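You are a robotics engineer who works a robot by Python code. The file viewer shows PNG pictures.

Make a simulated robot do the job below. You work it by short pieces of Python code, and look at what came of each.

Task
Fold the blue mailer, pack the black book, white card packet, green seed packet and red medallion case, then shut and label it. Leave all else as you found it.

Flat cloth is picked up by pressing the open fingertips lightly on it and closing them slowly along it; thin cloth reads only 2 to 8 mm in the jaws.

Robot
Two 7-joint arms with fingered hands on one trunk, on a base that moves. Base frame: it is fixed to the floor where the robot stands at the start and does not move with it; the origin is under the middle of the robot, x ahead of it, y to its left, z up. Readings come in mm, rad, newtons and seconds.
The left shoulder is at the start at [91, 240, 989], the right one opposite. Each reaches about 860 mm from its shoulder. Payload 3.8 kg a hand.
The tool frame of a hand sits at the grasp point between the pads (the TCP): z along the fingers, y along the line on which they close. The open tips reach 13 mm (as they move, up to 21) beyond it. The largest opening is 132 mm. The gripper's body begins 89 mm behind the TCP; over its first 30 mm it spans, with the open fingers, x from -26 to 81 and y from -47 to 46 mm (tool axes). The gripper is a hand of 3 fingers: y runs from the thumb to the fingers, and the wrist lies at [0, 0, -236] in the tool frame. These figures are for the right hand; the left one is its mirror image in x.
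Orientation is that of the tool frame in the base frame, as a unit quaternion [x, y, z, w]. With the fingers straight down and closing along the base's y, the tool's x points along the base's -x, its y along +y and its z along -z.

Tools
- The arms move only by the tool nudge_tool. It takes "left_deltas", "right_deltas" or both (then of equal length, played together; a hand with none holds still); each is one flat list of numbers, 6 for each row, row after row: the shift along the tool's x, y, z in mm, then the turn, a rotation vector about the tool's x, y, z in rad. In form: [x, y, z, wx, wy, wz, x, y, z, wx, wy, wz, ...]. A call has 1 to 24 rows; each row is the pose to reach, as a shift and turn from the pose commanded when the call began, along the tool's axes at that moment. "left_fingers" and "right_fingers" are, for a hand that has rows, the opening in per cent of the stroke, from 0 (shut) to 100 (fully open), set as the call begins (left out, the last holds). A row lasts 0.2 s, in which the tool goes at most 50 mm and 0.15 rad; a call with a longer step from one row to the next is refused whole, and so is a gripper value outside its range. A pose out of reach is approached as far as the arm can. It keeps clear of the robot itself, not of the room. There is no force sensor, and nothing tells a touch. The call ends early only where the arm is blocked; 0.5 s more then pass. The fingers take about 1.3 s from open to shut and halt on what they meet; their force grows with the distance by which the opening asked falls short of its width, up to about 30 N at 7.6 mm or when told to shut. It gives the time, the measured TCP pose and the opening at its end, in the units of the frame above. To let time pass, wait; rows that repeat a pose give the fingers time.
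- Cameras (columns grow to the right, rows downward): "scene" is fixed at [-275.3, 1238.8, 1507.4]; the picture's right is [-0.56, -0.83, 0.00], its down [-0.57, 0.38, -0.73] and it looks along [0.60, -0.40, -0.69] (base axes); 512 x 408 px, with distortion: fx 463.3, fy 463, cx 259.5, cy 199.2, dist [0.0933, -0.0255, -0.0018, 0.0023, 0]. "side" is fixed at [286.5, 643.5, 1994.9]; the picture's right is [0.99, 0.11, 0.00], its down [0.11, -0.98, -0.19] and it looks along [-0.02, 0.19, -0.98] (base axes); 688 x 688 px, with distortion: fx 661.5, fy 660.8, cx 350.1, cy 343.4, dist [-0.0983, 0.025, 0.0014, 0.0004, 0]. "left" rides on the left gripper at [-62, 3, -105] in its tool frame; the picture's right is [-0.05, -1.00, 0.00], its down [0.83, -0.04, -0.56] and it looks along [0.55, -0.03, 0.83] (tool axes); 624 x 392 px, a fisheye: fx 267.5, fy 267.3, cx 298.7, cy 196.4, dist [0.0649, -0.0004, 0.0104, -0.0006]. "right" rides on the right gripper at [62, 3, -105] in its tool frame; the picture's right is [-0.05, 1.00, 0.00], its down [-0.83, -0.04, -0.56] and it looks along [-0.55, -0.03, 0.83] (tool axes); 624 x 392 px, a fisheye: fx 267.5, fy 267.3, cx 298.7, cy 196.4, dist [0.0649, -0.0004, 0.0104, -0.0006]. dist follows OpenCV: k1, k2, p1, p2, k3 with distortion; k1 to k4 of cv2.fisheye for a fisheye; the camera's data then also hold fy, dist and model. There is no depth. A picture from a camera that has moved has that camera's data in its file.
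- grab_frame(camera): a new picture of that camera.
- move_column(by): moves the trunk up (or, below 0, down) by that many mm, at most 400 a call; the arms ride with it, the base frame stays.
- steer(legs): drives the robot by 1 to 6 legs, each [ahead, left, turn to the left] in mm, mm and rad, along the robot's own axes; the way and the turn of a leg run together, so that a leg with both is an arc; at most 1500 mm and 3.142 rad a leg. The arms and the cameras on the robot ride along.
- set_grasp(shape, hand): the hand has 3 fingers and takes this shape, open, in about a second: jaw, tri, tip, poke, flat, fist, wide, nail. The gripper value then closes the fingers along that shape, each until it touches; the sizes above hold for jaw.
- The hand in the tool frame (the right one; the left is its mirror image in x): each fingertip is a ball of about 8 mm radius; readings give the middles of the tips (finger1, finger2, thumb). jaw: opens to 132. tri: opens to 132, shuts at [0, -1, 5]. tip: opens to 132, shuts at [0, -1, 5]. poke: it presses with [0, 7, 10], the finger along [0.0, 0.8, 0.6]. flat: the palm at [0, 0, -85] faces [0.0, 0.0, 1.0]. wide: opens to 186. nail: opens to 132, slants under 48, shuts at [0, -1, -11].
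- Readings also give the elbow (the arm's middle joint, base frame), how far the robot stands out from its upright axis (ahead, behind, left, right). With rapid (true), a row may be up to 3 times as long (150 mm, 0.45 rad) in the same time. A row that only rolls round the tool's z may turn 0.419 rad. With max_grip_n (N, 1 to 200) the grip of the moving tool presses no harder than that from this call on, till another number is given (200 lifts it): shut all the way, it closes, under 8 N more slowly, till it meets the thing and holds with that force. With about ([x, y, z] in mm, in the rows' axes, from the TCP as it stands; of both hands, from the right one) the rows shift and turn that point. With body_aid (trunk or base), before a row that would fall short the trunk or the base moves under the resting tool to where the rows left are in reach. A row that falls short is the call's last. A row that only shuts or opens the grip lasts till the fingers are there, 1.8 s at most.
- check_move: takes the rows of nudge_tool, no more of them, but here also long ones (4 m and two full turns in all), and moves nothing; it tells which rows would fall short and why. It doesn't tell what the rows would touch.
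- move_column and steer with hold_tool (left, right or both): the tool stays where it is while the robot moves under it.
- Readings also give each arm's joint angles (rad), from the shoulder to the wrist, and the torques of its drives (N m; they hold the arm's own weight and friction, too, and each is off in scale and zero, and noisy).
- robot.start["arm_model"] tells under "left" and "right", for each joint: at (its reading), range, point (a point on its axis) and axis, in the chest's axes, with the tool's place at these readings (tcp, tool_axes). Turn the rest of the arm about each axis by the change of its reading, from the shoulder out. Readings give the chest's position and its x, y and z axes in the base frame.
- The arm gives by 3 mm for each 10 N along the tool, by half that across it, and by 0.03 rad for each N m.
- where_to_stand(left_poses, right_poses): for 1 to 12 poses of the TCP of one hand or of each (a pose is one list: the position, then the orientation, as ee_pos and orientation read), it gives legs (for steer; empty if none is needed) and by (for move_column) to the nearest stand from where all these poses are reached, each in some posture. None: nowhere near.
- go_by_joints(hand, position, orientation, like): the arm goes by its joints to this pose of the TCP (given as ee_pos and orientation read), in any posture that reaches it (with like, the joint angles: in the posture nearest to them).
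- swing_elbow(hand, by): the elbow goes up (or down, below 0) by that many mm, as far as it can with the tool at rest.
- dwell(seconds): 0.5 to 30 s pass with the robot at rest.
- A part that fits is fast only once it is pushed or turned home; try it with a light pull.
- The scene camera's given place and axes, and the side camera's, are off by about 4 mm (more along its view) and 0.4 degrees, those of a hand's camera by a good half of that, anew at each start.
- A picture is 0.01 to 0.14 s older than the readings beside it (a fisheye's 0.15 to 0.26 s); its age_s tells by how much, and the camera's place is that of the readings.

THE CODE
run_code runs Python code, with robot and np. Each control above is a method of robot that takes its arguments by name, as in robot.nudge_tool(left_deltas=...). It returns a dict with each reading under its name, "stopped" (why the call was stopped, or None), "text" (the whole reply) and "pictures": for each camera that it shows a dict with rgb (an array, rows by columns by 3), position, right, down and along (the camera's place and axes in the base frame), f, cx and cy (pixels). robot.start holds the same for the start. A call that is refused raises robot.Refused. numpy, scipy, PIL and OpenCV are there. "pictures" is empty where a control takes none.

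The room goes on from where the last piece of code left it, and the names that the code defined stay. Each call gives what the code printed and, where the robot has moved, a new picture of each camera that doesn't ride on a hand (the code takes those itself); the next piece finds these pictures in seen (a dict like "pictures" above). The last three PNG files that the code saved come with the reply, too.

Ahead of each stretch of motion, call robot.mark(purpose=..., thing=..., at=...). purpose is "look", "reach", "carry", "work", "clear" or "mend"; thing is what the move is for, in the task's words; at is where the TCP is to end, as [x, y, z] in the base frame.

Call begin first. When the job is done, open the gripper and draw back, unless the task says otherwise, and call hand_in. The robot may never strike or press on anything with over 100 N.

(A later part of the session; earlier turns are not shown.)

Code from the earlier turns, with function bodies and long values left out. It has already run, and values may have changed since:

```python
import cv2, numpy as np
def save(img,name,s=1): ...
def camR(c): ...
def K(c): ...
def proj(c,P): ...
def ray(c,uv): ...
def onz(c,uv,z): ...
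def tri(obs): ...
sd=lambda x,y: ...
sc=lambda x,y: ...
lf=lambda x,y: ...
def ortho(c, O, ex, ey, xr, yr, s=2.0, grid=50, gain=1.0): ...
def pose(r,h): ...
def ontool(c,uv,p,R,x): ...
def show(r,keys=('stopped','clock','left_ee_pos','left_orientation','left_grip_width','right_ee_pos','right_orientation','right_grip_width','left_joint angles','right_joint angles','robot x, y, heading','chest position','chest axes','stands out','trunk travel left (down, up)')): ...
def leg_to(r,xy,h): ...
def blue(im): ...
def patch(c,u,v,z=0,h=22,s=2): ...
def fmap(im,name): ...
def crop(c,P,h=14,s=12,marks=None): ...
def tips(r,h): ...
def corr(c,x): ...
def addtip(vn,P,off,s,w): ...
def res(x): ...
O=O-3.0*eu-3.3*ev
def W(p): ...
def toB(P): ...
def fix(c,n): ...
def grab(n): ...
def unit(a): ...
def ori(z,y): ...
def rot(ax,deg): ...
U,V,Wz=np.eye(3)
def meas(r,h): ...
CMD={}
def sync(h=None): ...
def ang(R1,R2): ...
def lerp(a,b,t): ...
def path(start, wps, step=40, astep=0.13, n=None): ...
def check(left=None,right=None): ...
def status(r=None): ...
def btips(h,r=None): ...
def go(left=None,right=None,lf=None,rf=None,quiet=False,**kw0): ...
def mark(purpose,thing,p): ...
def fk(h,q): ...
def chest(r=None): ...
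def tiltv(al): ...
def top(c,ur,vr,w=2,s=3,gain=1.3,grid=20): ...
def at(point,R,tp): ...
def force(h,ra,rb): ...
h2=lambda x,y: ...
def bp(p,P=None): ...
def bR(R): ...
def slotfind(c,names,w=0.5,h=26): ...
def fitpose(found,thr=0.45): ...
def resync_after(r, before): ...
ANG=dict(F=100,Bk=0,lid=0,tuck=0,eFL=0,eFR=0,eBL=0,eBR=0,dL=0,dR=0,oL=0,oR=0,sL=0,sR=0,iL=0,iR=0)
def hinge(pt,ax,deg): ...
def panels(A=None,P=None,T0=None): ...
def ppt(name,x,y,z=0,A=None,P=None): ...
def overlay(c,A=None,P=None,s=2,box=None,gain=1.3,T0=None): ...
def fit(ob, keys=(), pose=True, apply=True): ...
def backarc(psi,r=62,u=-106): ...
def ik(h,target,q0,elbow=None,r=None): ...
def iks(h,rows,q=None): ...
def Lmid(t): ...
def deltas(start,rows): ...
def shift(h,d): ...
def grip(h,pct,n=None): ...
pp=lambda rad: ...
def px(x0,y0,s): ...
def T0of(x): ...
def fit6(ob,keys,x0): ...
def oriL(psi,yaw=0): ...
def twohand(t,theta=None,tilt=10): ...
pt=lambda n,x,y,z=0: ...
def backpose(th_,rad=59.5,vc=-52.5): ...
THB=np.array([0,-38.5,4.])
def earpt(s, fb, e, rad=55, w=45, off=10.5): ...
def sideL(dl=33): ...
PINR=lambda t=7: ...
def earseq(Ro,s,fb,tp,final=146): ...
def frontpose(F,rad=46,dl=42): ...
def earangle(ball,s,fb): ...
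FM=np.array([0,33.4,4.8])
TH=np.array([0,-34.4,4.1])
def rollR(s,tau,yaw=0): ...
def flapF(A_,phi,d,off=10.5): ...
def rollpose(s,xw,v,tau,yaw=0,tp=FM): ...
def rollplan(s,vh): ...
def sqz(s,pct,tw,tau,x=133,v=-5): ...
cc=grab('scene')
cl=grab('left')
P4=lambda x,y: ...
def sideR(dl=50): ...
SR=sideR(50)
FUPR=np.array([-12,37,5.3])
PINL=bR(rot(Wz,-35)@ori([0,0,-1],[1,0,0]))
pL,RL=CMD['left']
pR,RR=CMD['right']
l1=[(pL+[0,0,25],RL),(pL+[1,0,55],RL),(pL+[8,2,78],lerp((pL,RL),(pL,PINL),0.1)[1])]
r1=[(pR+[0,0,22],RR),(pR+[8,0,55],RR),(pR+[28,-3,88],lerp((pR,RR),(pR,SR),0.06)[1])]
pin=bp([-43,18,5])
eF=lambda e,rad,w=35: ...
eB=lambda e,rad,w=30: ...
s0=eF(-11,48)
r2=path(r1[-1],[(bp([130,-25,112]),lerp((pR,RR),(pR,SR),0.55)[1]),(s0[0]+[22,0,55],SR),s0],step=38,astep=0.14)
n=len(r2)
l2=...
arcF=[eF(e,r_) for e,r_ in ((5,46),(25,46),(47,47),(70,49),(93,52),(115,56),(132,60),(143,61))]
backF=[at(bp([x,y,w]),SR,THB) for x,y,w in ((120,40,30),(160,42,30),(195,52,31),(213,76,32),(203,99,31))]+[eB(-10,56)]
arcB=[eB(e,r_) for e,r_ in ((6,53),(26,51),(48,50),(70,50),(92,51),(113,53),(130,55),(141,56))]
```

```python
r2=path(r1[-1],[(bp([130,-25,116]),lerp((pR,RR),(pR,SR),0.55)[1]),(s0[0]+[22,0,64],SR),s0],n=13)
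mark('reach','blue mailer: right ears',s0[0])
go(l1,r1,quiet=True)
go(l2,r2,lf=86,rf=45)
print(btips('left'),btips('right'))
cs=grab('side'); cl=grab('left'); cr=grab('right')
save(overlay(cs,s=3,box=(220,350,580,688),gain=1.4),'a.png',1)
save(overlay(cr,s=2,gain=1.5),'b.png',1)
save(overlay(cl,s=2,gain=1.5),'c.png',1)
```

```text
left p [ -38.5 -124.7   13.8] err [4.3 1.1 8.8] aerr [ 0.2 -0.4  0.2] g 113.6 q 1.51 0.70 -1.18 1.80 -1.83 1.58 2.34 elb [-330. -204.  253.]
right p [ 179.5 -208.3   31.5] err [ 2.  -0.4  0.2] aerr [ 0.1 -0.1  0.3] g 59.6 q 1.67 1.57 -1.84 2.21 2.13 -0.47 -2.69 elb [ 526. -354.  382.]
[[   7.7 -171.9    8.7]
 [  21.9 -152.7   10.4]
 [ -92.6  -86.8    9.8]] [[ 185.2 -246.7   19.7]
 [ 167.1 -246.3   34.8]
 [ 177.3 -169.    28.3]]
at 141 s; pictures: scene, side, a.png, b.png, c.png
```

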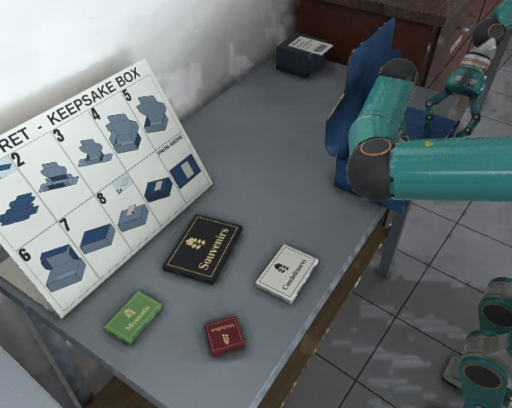

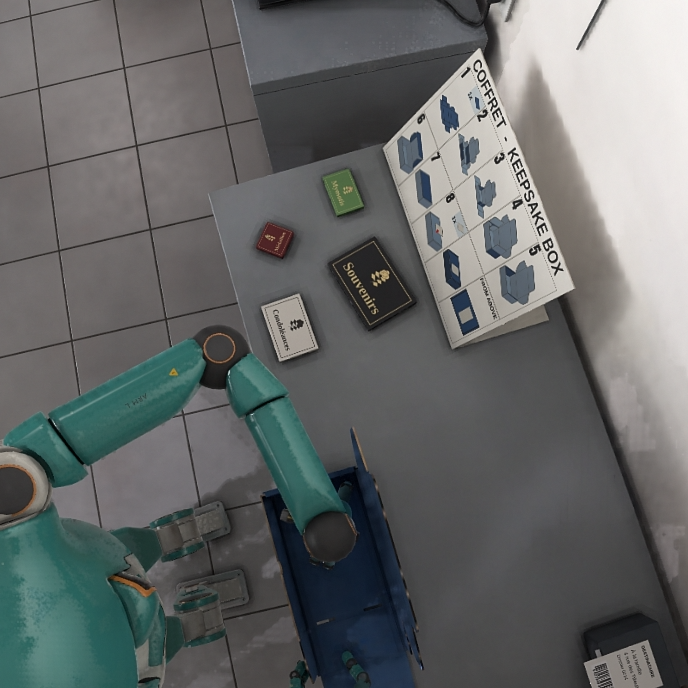

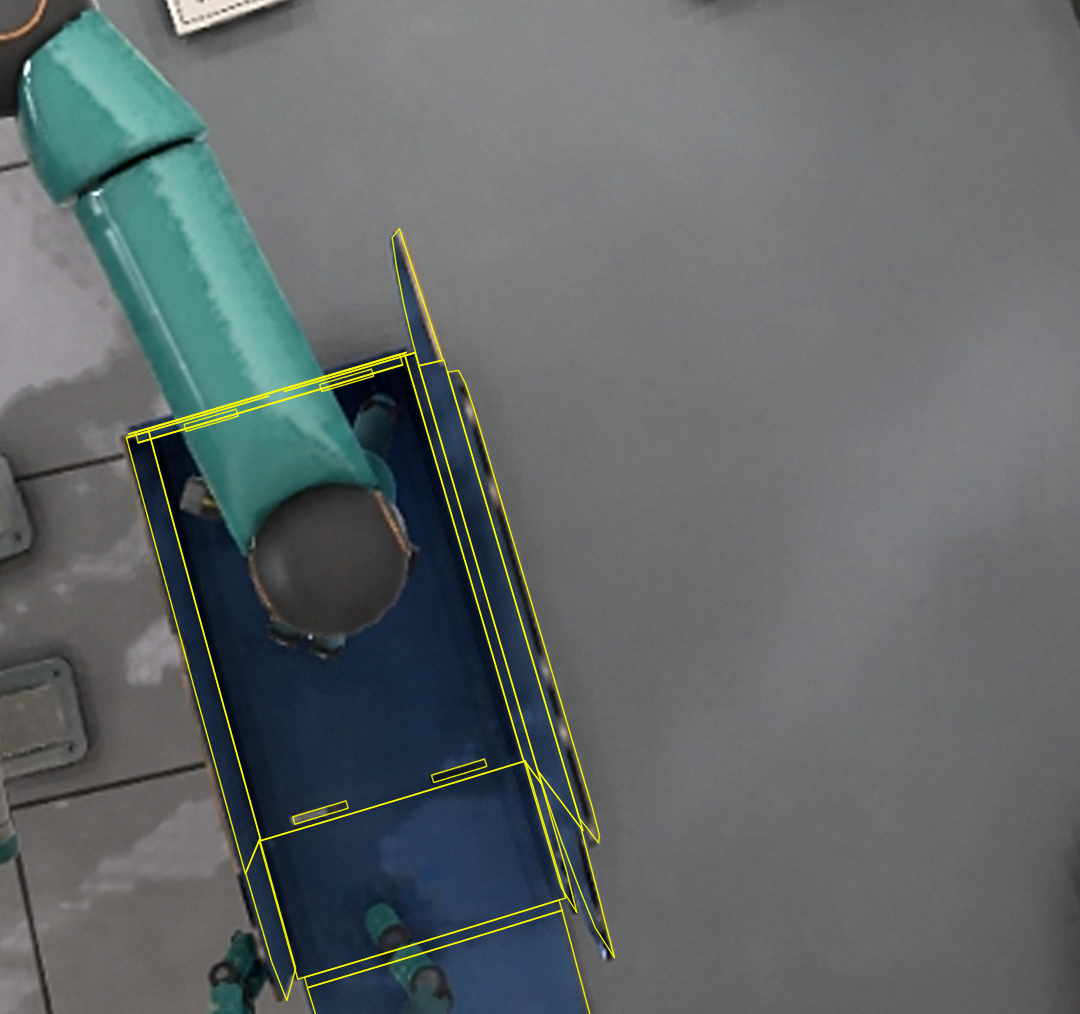

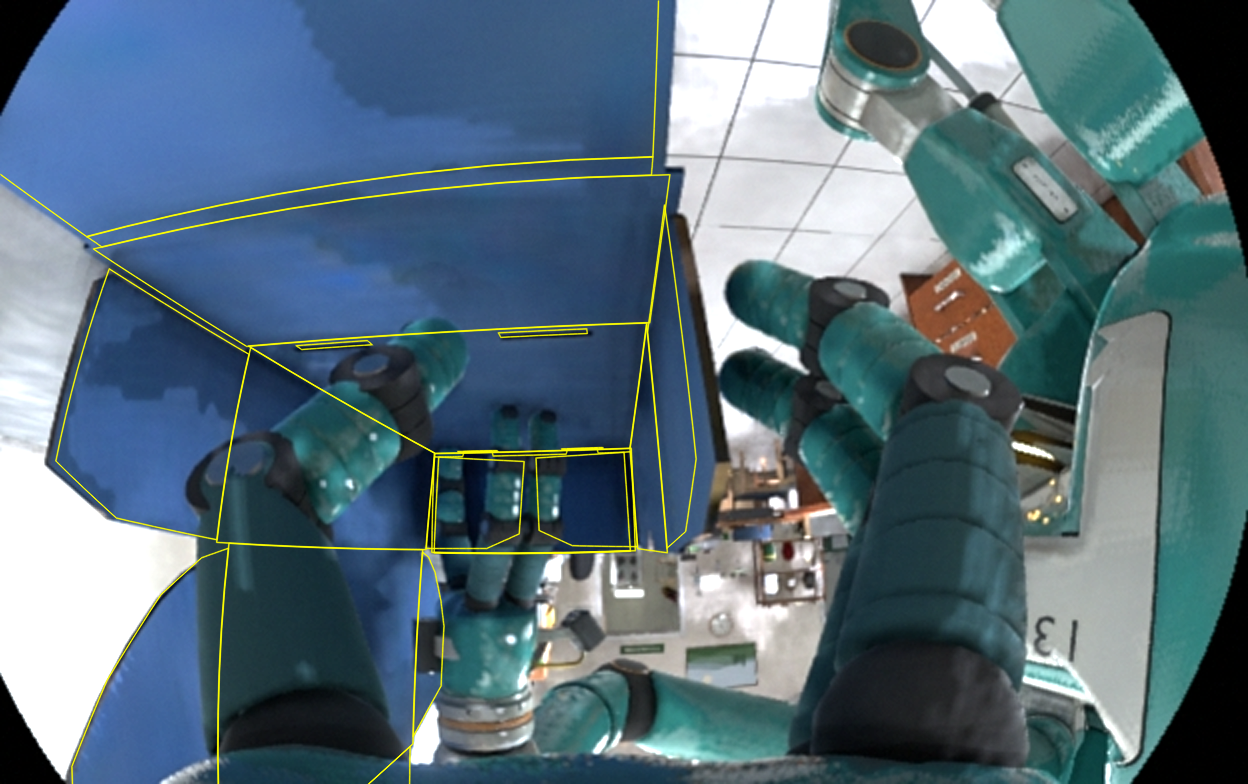

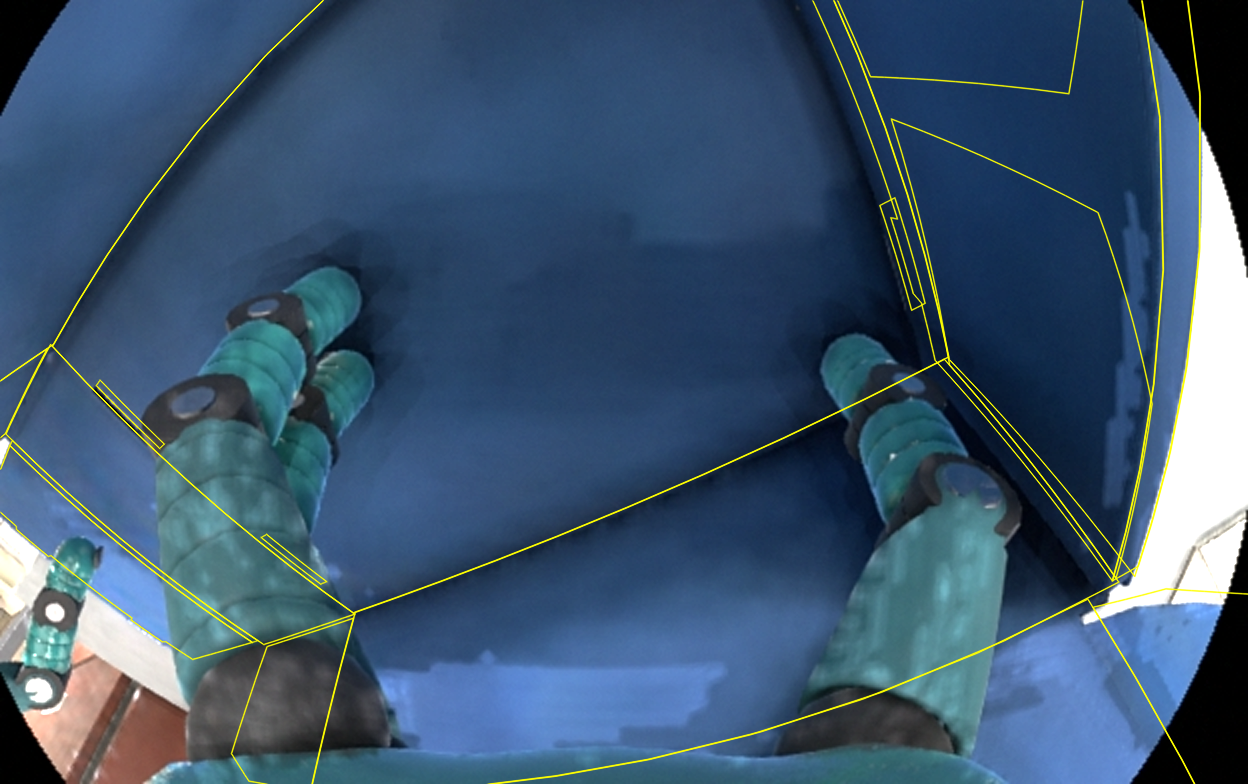

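```python
arcF=[eF(e,r_) for e,r_ in ((5,46),(25,46),(47,47),(70,49),(93,52),(115,56),(131,60),(140,61))]
mark('work','blue mailer: front right ear',arcF[-1][0])
go(right=arcF+[arcF[-1]],quiet=True)
mark('reach','blue mailer: back right ear',backF[-1][0])
go(right=backF)
print(btips('left'),btips('right'))
ANG.update(eFR=92)
cs=grab('side'); cl=grab('left'); cr=grab('right')
save(overlay(cs,s=3,box=(220,350,580,688),gain=1.4),'a.png',1)
save(overlay(cr,s=2,gain=1.5),'b.png',1)
```

```text
left p [ -38.3 -124.6   13.9] err [4.4 1.1 8.9] aerr [ 0.2 -0.4  0.2] g 113.6 q 1.50 0.69 -1.19 1.79 -1.83 1.57 2.34 elb [-326. -206.  254.]
right p [179.1 -85.5  33.7] err [2.  0.4 0.6] aerr [ 0.1 -0.1  0.2] g 59.4 q 1.44 1.33 -1.41 1.75 2.21 -0.79 -2.77 elb [ 496. -308.  328.]
[[   7.9 -171.8    8.8]
 [  22.  -152.7   10.5]
 [ -92.5  -86.7    9.9]] [[ 184.8 -124.    22. ]
 [ 166.7 -123.6   37.6]
 [ 176.9  -46.2   30.5]]
at 145 s; pictures: scene, side, a.png, b.png
```

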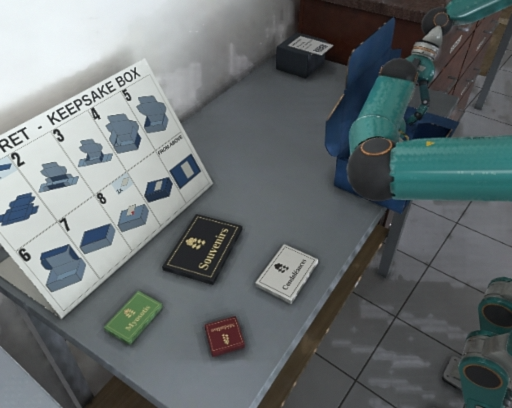

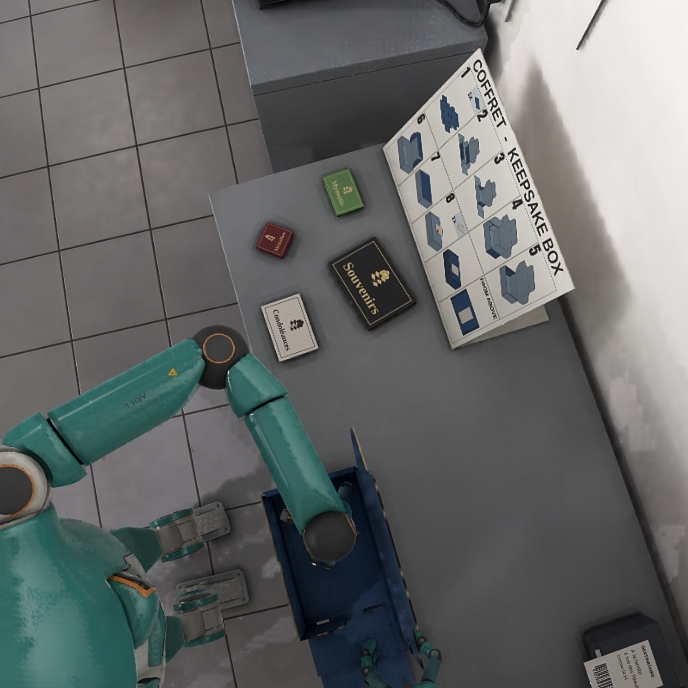

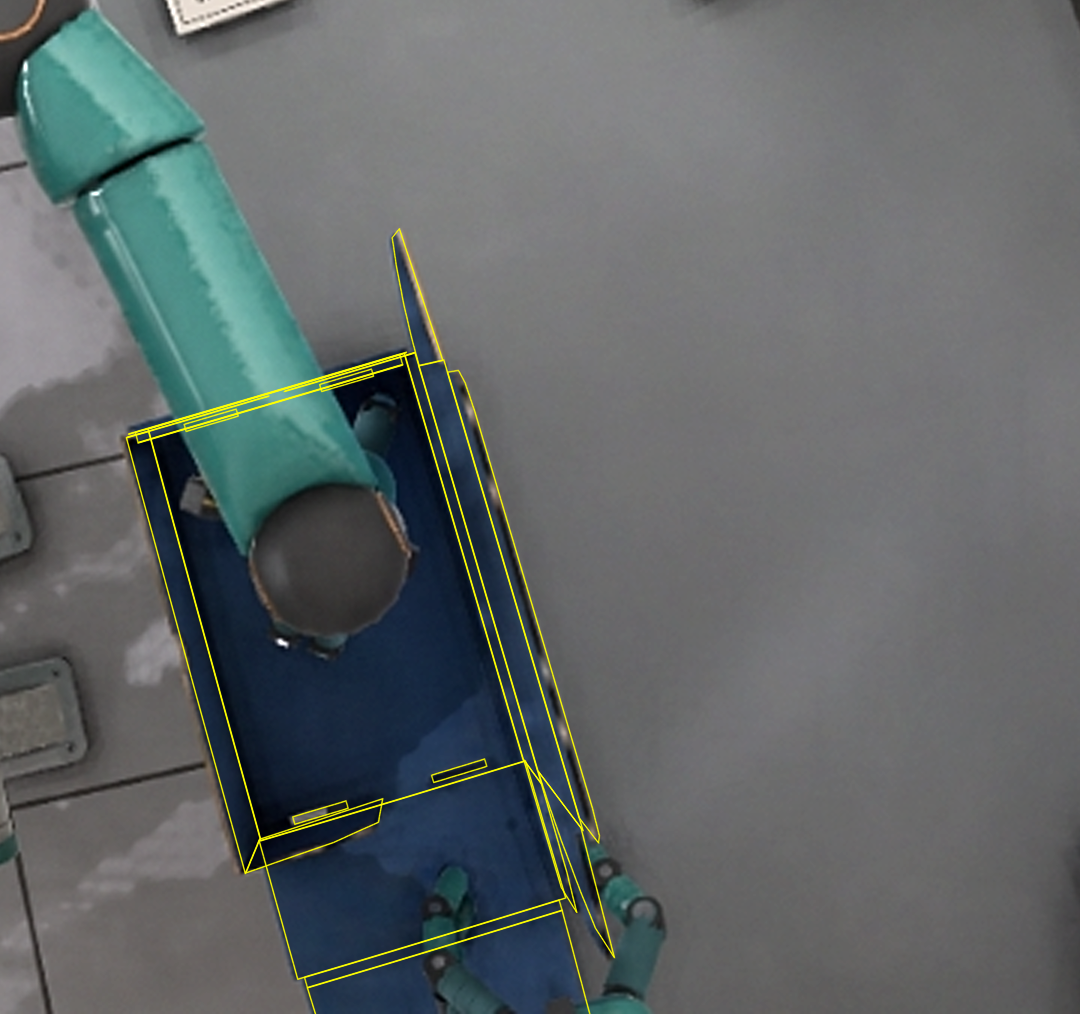

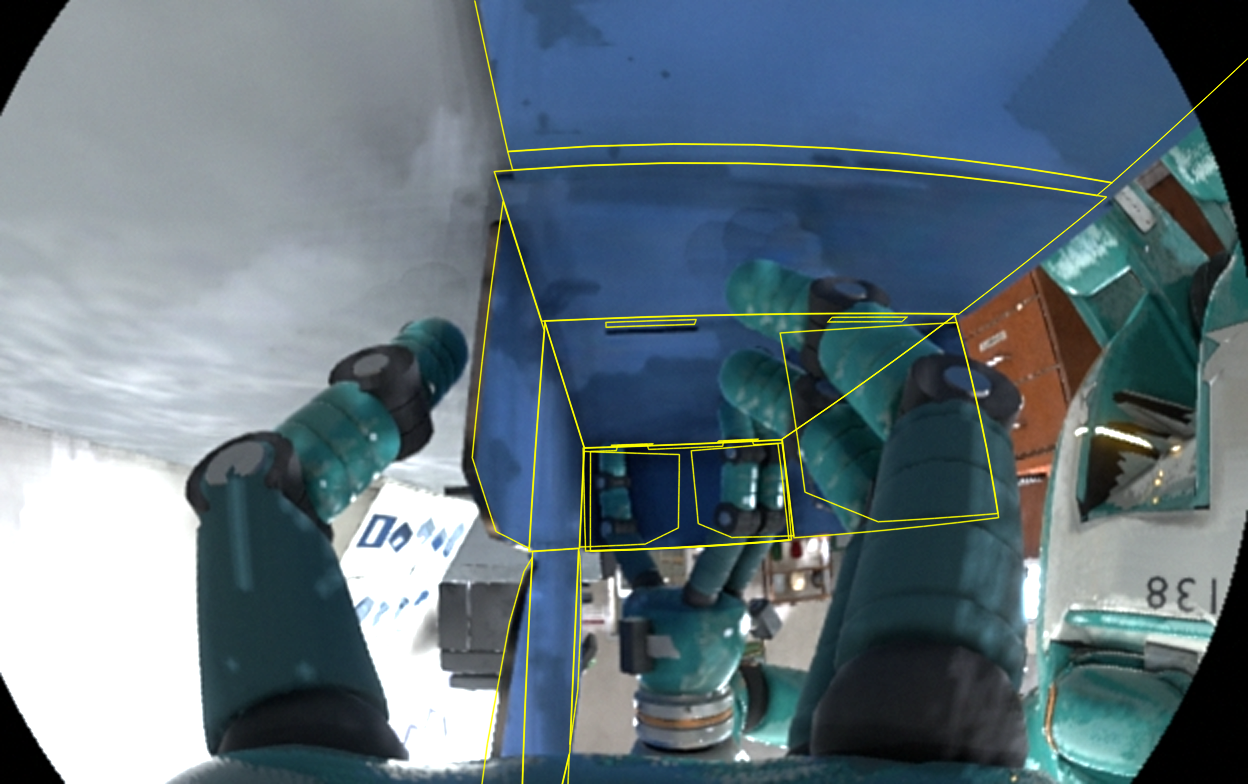

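```python
SR2=rot(Wz,5)@SR
arcB=[eB(e,r_) for e,r_ in ((6,53),(26,51),(48,50),(70,50))]+[at(earpt(1,1,e,r_,30),lerp((pR,SR),(pR,SR2),t)[1],THB) for e,r_,t in ((92,51,.3),(113,53,.6),(131,55,.9),(143,56,1))]
mark('work','blue mailer: back right ear',arcB[-1][0])
go(right=arcB+[arcB[-1]],quiet=True)
print(btips('right'))
out=[(bp([x,0,w]),R) for x,w,R in ((115,33,SR2),(145,33,SR),(168,36,SR))]
mark('clear','blue mailer: right ears',out[-1][0])
go(right=out)
ANG.update(eFR=95,eBR=95)
cs=grab('side'); cl=grab('left'); cr=grab('right')
save(overlay(cs,s=3,box=(220,350,580,688),gain=1.4),'a.png',1)
save(overlay(cr,s=2,gain=1.5),'b.png',1)
```

```text
[[ 100.  -184.    22.4]
 [  81.  -182.8   38.4]
 [  85.3 -109.8   31.3]]
left p [ -38.3 -124.6   13.7] err [4.5 1.2 8.7] aerr [ 0.1 -0.5  0.2] g 112.9 q 1.50 0.70 -1.18 1.79 -1.83 1.57 2.34 elb [-330. -206.  252.]
right p [ 167.9 -146.    37.2] err [-0.1  0.4  1.2] aerr [ 0.  -0.1  0.5] g 57.2 q 1.43 1.44 -1.45 2.00 2.11 -0.67 -2.65 elb [ 519. -333.  345.]
at 149 s; pictures: scene, side, a.png, b.png
```

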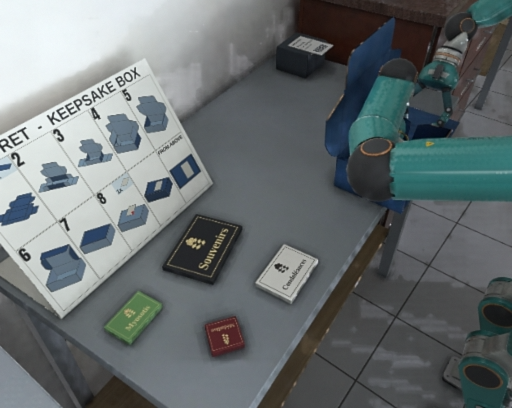

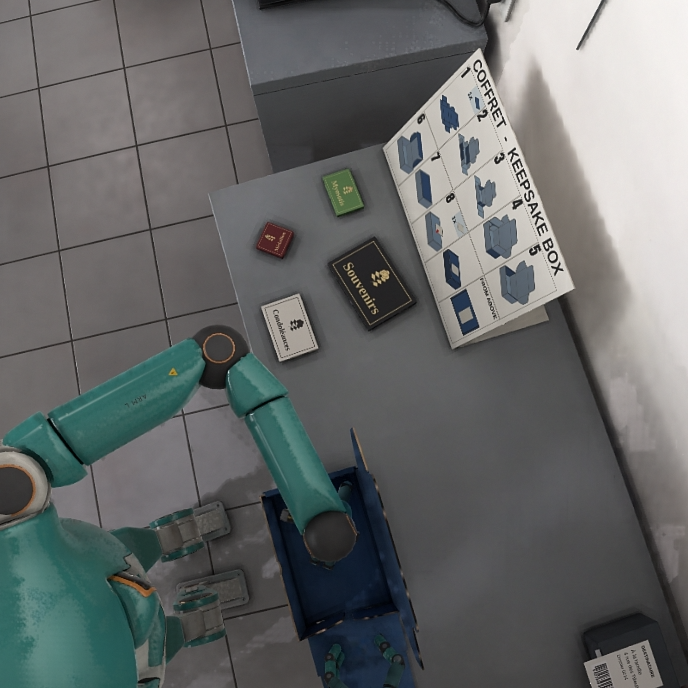

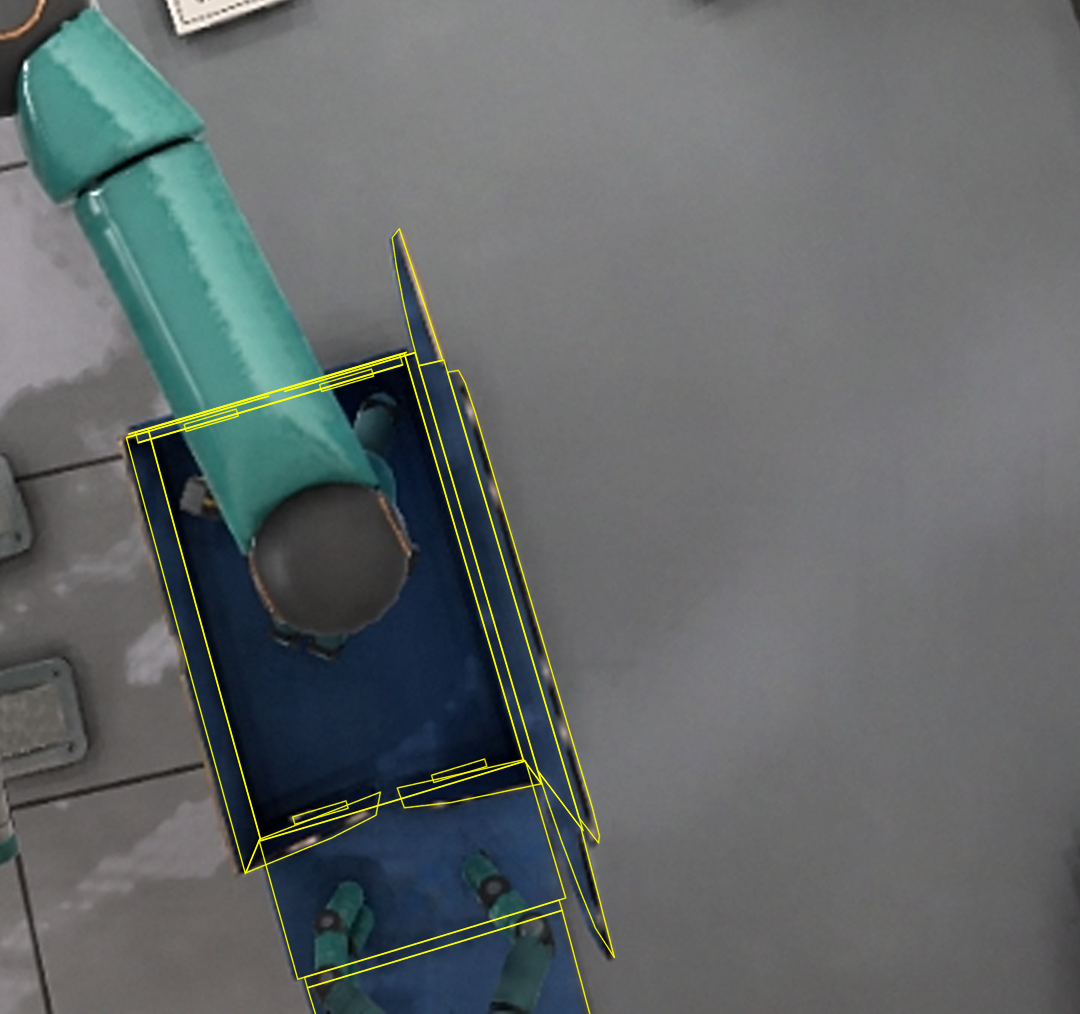

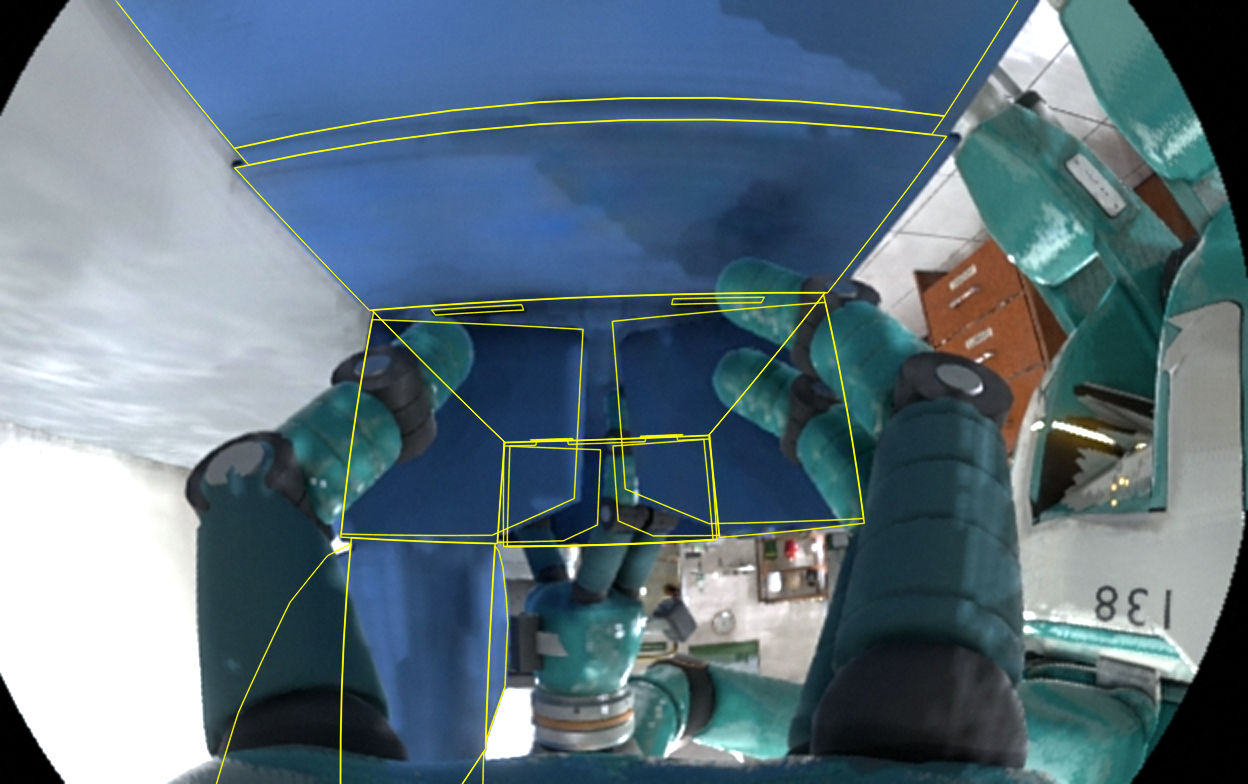

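```python
pre,up,dn=rollplan(1,-71.5)
c0=CMD['right']
wp=[(bp([228,-25,75]),lerp(c0,pre[0],0.3)[1]),(bp([298,-78,66]),lerp(c0,pre[0],0.7)[1]),(bp([321,-83,2]),pre[0][1])]
rp=path(c0,wp,n=12)+[(bp([322,-84,-22]),pre[0][1])]+pre
for p,R in rp+up+dn:
    print(np.round(p,0),'F',np.round(p+R@FM),'far finger',np.round(p+R@(FM+[-12,0,0])),'T',np.round(p+R@TH),'wrist',np.round(p-236*R[:,2]),'cam',np.round(p+R@np.array([62,3,-105])))
check(right=rp+up[:7])
check(right=rp[3::4]+up+dn)
iks('right',rp[3::4]+up[::2]+dn[::2])
```

```text
[ 185. -153.   47.] F [ 178. -187.   47.] far finger [ 169. -185.   55.] T [ 185. -120.   40.] wrist [ 345. -150.  220.] cam [ 301. -164.   82.]
[ 201. -161.   58.] F [ 192. -193.   62.] far finger [ 184. -189.   70.] T [ 204. -128.   47.] wrist [ 371. -154.  222.] cam [ 318. -178.   89.]
[ 218. -168.   68.] F [ 206. -198.   76.] far finger [ 199. -193.   85.] T [ 223. -137.   54.] wrist [ 396. -160.  223.] cam [ 334. -192.   96.]
[ 233. -177.   74.] F [ 220. -205.   86.] far finger [ 213. -199.   94.] T [ 241. -148.   57.] wrist [ 420. -169.  219.] cam [ 349. -208.   99.]
[ 248. -188.   72.] F [ 232. -213.   88.] far finger [ 227. -206.   95.] T [ 257. -162.   51.] wrist [ 442. -182.  207.] cam [ 361. -227.   95.]
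[ 262. -199.   70.] F [ 245. -221.   89.] far finger [ 241. -213.   96.] T [ 272. -176.   46.] wrist [ 463. -197.  195.] cam [ 373. -246.   93.]
[ 277. -210.   69.] F [ 259. -229.   90.] far finger [ 256. -219.   96.] T [ 287. -191.   42.] wrist [ 483. -213.  183.] cam [ 384. -264.   91.]
[ 291. -221.   67.] F [ 273. -236.   91.] far finger [ 271. -225.   96.] T [ 302. -206.   38.] wrist [ 503. -231.  171.] cam [ 394. -283.   90.]
[ 301. -227.   55.] F [ 283. -237.   82.] far finger [ 282. -226.   86.] T [ 311. -215.   24.] wrist [ 516. -245.  150.] cam [ 399. -294.   80.]
[ 307. -228.   38.] F [ 290. -234.   66.] far finger [ 290. -222.   69.] T [ 317. -221.    5.] wrist [ 525. -256.  124.] cam [ 401. -302.   65.]
[ 314. -230.   20.] F [ 297. -231.   49.] far finger [ 299. -219.   51.] T [ 322. -227.  -14.] wrist [ 533. -268.   99.] cam [ 402. -308.   51.]
[ 320. -231.    2.] F [ 305. -228.   32.] far finger [ 308. -216.   32.] T [ 327. -233.  -32.] wrist [ 539. -281.   75.] cam [ 403. -313.   37.]
[ 321. -232.  -22.] F [ 306. -229.    8.] far finger [ 309. -217.    8.] T [ 328. -234.  -56.] wrist [ 540. -282.   51.] cam [ 404. -314.   13.]
[ 314. -229.  -48.] F [ 299. -225.  -18.] far finger [ 302. -214.  -18.] T [ 320. -230.  -82.] wrist [ 533. -278.   25.] cam [ 396. -311.  -13.]
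[ 298. -225.  -59.] F [ 283. -221.  -29.] far finger [ 286. -210.  -29.] T [ 304. -226.  -93.] wrist [ 517. -274.   14.] cam [ 380. -307.  -24.]
[ 284. -222.  -64.] F [ 269. -219.  -34.] far finger [ 272. -207.  -34.] T [ 290. -224.  -98.] wrist [ 503. -272.    9.] cam [ 367. -305.  -29.]
[ 286. -222.  -46.] F [ 271. -219.  -15.] far finger [ 274. -207.  -15.] T [ 293. -224.  -80.] wrist [ 505. -272.   27.] cam [ 369. -305.  -10.]
[ 286. -223.  -22.] F [ 271. -219.    8.] far finger [ 274. -207.    8.] T [ 293. -224.  -56.] wrist [ 504. -272.   55.] cam [ 369. -305.   15.]
[ 282. -222.   10.] F [ 265. -219.   39.] far finger [ 268. -207.   39.] T [ 291. -224.  -24.] wrist [ 496. -267.   98.] cam [ 363. -303.   52.]
[ 270. -222.   40.] F [ 252. -219.   69.] far finger [ 253. -207.   69.] T [ 280. -223.    7.] wrist [ 481. -254.  140.] cam [ 353. -297.   87.]
[ 249. -217.   70.] F [ 228. -216.   97.] far finger [ 229. -204.   97.] T [ 262. -218.   38.] wrist [ 455. -234.  185.] cam [ 334. -286.  124.]
[ 226. -203.   91.] F [ 203. -202.  116.] far finger [ 203. -190.  116.] T [ 242. -203.   61.] wrist [ 421. -205.  223.] cam [ 310. -266.  153.]
[ 203. -185.  106.] F [ 178. -184.  129.] far finger [ 178. -172.  129.] T [ 221. -185.   77.] wrist [ 386. -187.  255.] cam [ 282. -248.  175.]
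[ 179. -168.  116.] F [ 153. -168.  137.] far finger [ 153. -156.  137.] T [ 200. -169.   88.] wrist [ 349. -171.  280.] cam [ 252. -231.  191.]
[ 153. -156.  121.] F [ 125. -156.  140.] far finger [ 125. -144.  140.] T [ 176. -156.   95.] wrist [ 311. -158.  296.] cam [ 221. -219.  201.]
[ 129. -151.  120.] F [ 100. -151.  137.] far finger [ 100. -139.  137.] T [ 153. -151.   96.] wrist [ 274. -153.  306.] cam [ 190. -214.  205.]
[ 119. -151.  113.] F [  89. -150.  129.] far finger [  89. -138.  129.] T [ 145. -151.   90.] wrist [ 254. -152.  307.] cam [ 176. -213.  201.]
[ 111. -151.  105.] F [  80. -150.  119.] far finger [  80. -138.  119.] T [ 138. -151.   83.] wrist [ 236. -152.  305.] cam [ 163. -213.  196.]
[ 106. -151.   96.] F [  75. -150.  107.] far finger [  75. -138.  107.] T [ 135. -151.   76.] wrist [ 217. -152.  304.] cam [ 152. -213.  190.]
[ 103. -151.   84.] F [  71. -150.   94.] far finger [  71. -138.   94.] T [ 133. -151.   66.] wrist [ 203. -152.  298.] cam [ 144. -213.  181.]
[ 102. -151.   76.] F [  69. -150.   83.] far finger [  69. -138.   83.] T [ 133. -151.   60.] wrist [ 183. -152.  297.] cam [ 134. -213.  175.]
[ 101. -151.   66.] F [  67. -150.   70.] far finger [  67. -138.   70.] T [ 133. -151.   53.] wrist [ 162. -151.  294.] cam [ 124. -213.  168.]
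[ 100. -151.   56.] F [  66. -150.   57.] far finger [  66. -138.   57.] T [ 133. -151.   46.] wrist [ 141. -151.  288.] cam [ 114. -213.  160.]
[  99. -151.   48.] F [  66. -150.   48.] far finger [  66. -138.   48.] T [ 133. -151.   40.] wrist [ 128. -151.  283.] cam [ 108. -213.  153.]
[  99. -151.   43.] F [  65. -150.   41.] far finger [  65. -138.   41.] T [ 133. -151.   36.] wrist [ 120. -151.  278.] cam [ 104. -213.  148.]
every row is in reach
right fingertips at the last pose, as now bent (base frame): [[284.0, 323.0, 933.0], [306.0, 333.0, 934.0], [313.0, 284.0, 876.0]]
every row is in reach
right fingertips at the last pose, as now bent (base frame): [[271.0, 441.0, 843.0], [293.0, 451.0, 843.0], [310.0, 377.0, 837.0]]
right [ 233. -177.   74.] 1.10 1.64 -1.17 1.94 2.59 -0.85 -2.62 err 0.0 elbow [ 550. -402.  352.]
right [ 291. -221.   67.] 0.29 1.68 -0.53 1.87 2.86 -0.98 -2.48 err 0.0 elbow [ 568. -471.  337.]
right [ 320. -231.    2.] 0.05 1.42 -0.38 1.69 2.86 -1.02 -2.13 err 0.0 elbow [ 566. -516.  258.]
right [ 284. -222.  -64.] 0.15 1.16 -0.41 1.58 2.60 -1.01 -2.04 err 0.0 elbow [ 538. -516.  178.]
right [ 286. -222.  -46.] 0.09 1.13 -0.27 1.63 2.51 -1.05 -1.94 err 0.0 elbow [ 536. -531.  174.]
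right [ 282. -222.   10.] -0.00 1.21 -0.09 1.82 2.41 -1.01 -1.71 err 0.0 elbow [ 549. -542.  203.]
right [ 249. -217.   70.] 0.10 1.32 -0.03 2.00 2.28 -1.03 -1.42 err 0.0 elbow [ 560. -510.  235.]
right [ 203. -185.  106.] 0.49 1.34 -0.21 2.07 2.06 -1.10 -1.04 err 0.0 elbow [ 551. -437.  243.]
right [ 153. -156.  121.] 0.85 1.23 -0.41 2.09 1.83 -1.21 -0.70 err 0.0 elbow [ 520. -364.  238.]
right [ 119. -151.  113.] 1.04 1.13 -0.57 2.10 1.67 -1.29 -0.51 err 0.0 elbow [ 492. -320.  238.]
right [ 106. -151.   96.] 1.14 1.07 -0.69 2.10 1.56 -1.36 -0.40 err 0.0 elbow [ 472. -296.  241.]
right [ 103. -151.   84.] 1.18 1.05 -0.75 2.10 1.52 -1.37 -0.37 err 0.0 elbow [ 464. -287.  242.]
right [ 101. -151.   66.] 1.30 0.98 -0.88 2.07 1.43 -1.49 -0.27 err 0.0 elbow [ 437. -261.  249.]
right [  99. -151.   48.] 1.37 0.90 -0.99 2.03 1.37 -1.58 -0.20 err 0.0 elbow [ 411. -242.  251.]
at 149 s; pictures: scene, side
```

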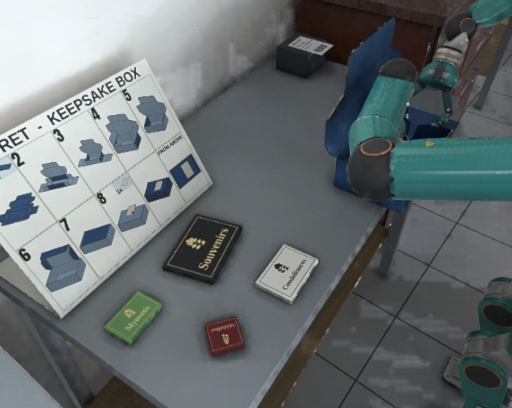

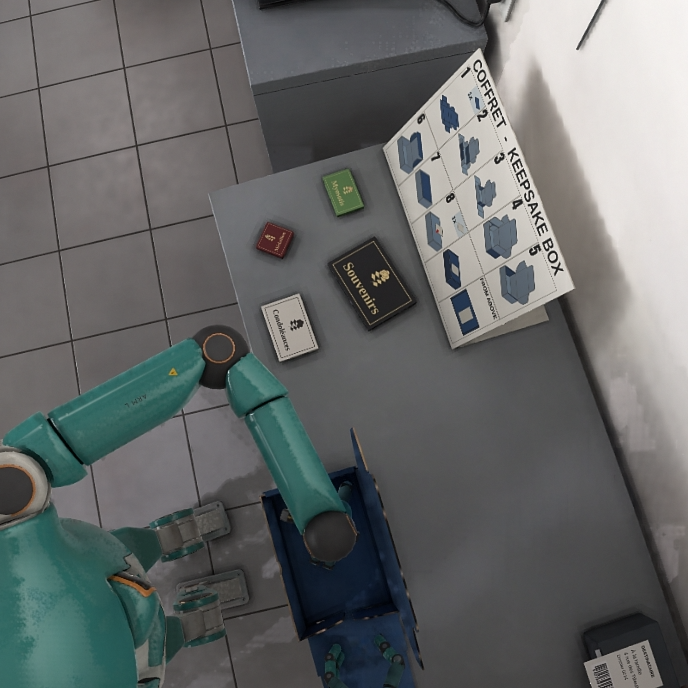

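```python
mark('reach','blue mailer: right side flap',rp[-1][0])
go(right=rp,rf=38)
cc=grab('scene'); cr=grab('right')
save(overlay(cr,s=2,gain=1.3),'b.png',1)
print(btips('right'))
```

```text
left p [ -38.1 -125.6   15. ] err [ 4.7  0.2 10. ] aerr [ 0.3 -0.4  0.1] g 111.9 q 1.50 0.69 -1.19 1.79 -1.83 1.57 2.33 elb [-327. -208.  252.]
right p [ 283.7 -222.   -65.6] err [ 0.1  0.4 -1.3] aerr [-0.1 -0.   0.1] g 50.7 q 0.11 1.06 -0.28 1.56 2.44 -1.08 -1.94 elb [ 524. -526.  156.]
[[ 266.6 -230.   -35.5]
 [ 272.  -206.2  -36.1]
 [ 290.2 -223.1  -99.5]]
at 153 s; pictures: scene, side, b.png
```

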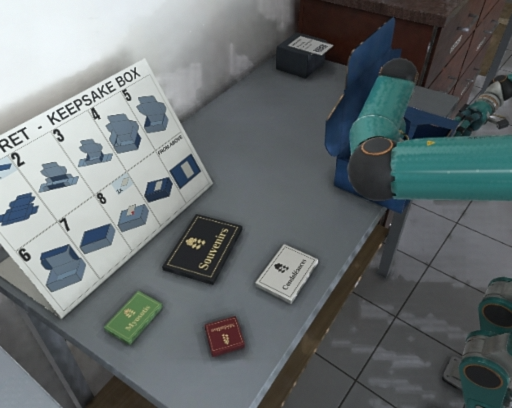

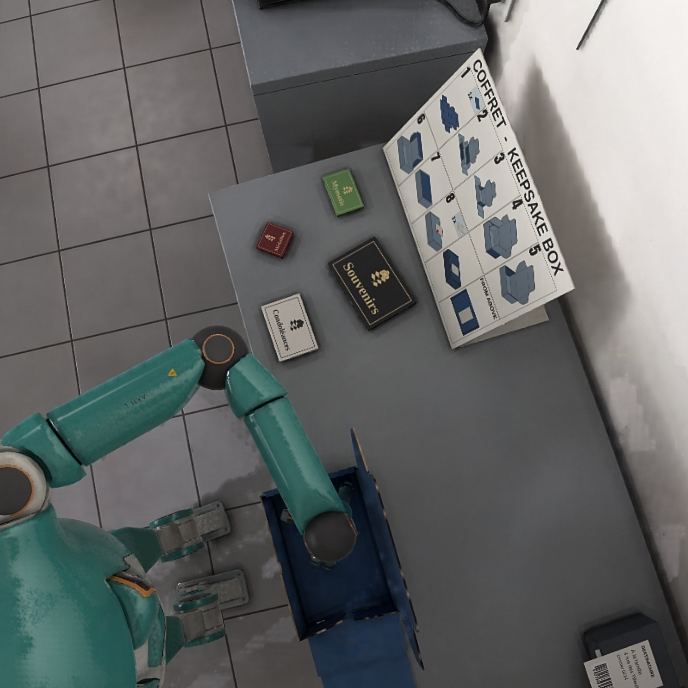

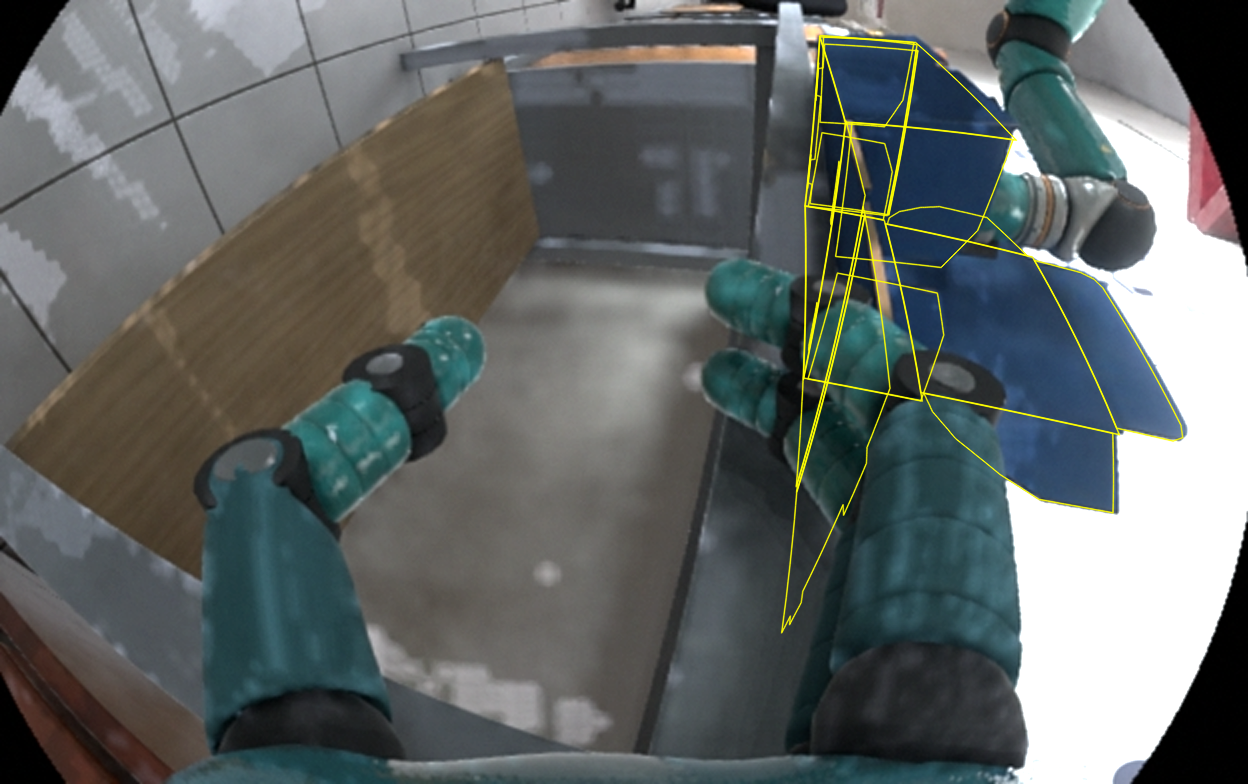

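```python
mark('work','blue mailer: right side wall',dn[-1][0])
go(right=up)
ANG.update(oR=90,sR=37,iR=38)
cs=grab('side'); cl=grab('left'); cr=grab('right')
save(overlay(cs,s=3,box=(220,350,580,688),gain=1.4),'a.png',1)
save(overlay(cr,s=2,gain=1.5),'b.png',1)
```

```text
left p [ -38.4 -125.4   15.3] err [ 4.3  0.4 10.3] aerr [ 0.3 -0.4  0.1] g 112.9 q 1.50 0.69 -1.19 1.79 -1.83 1.57 2.33 elb [-328. -208.  253.]
right p [ 104.7 -150.5   96.3] err [-1.7  0.1  0.4] aerr [-0.   0.1  0.3] g 51.2 q 1.24 1.15 -0.84 2.10 1.62 -1.24 -0.41 elb [ 477. -290.  276.]
at 156 s; pictures: scene, side, a.png, b.png
```

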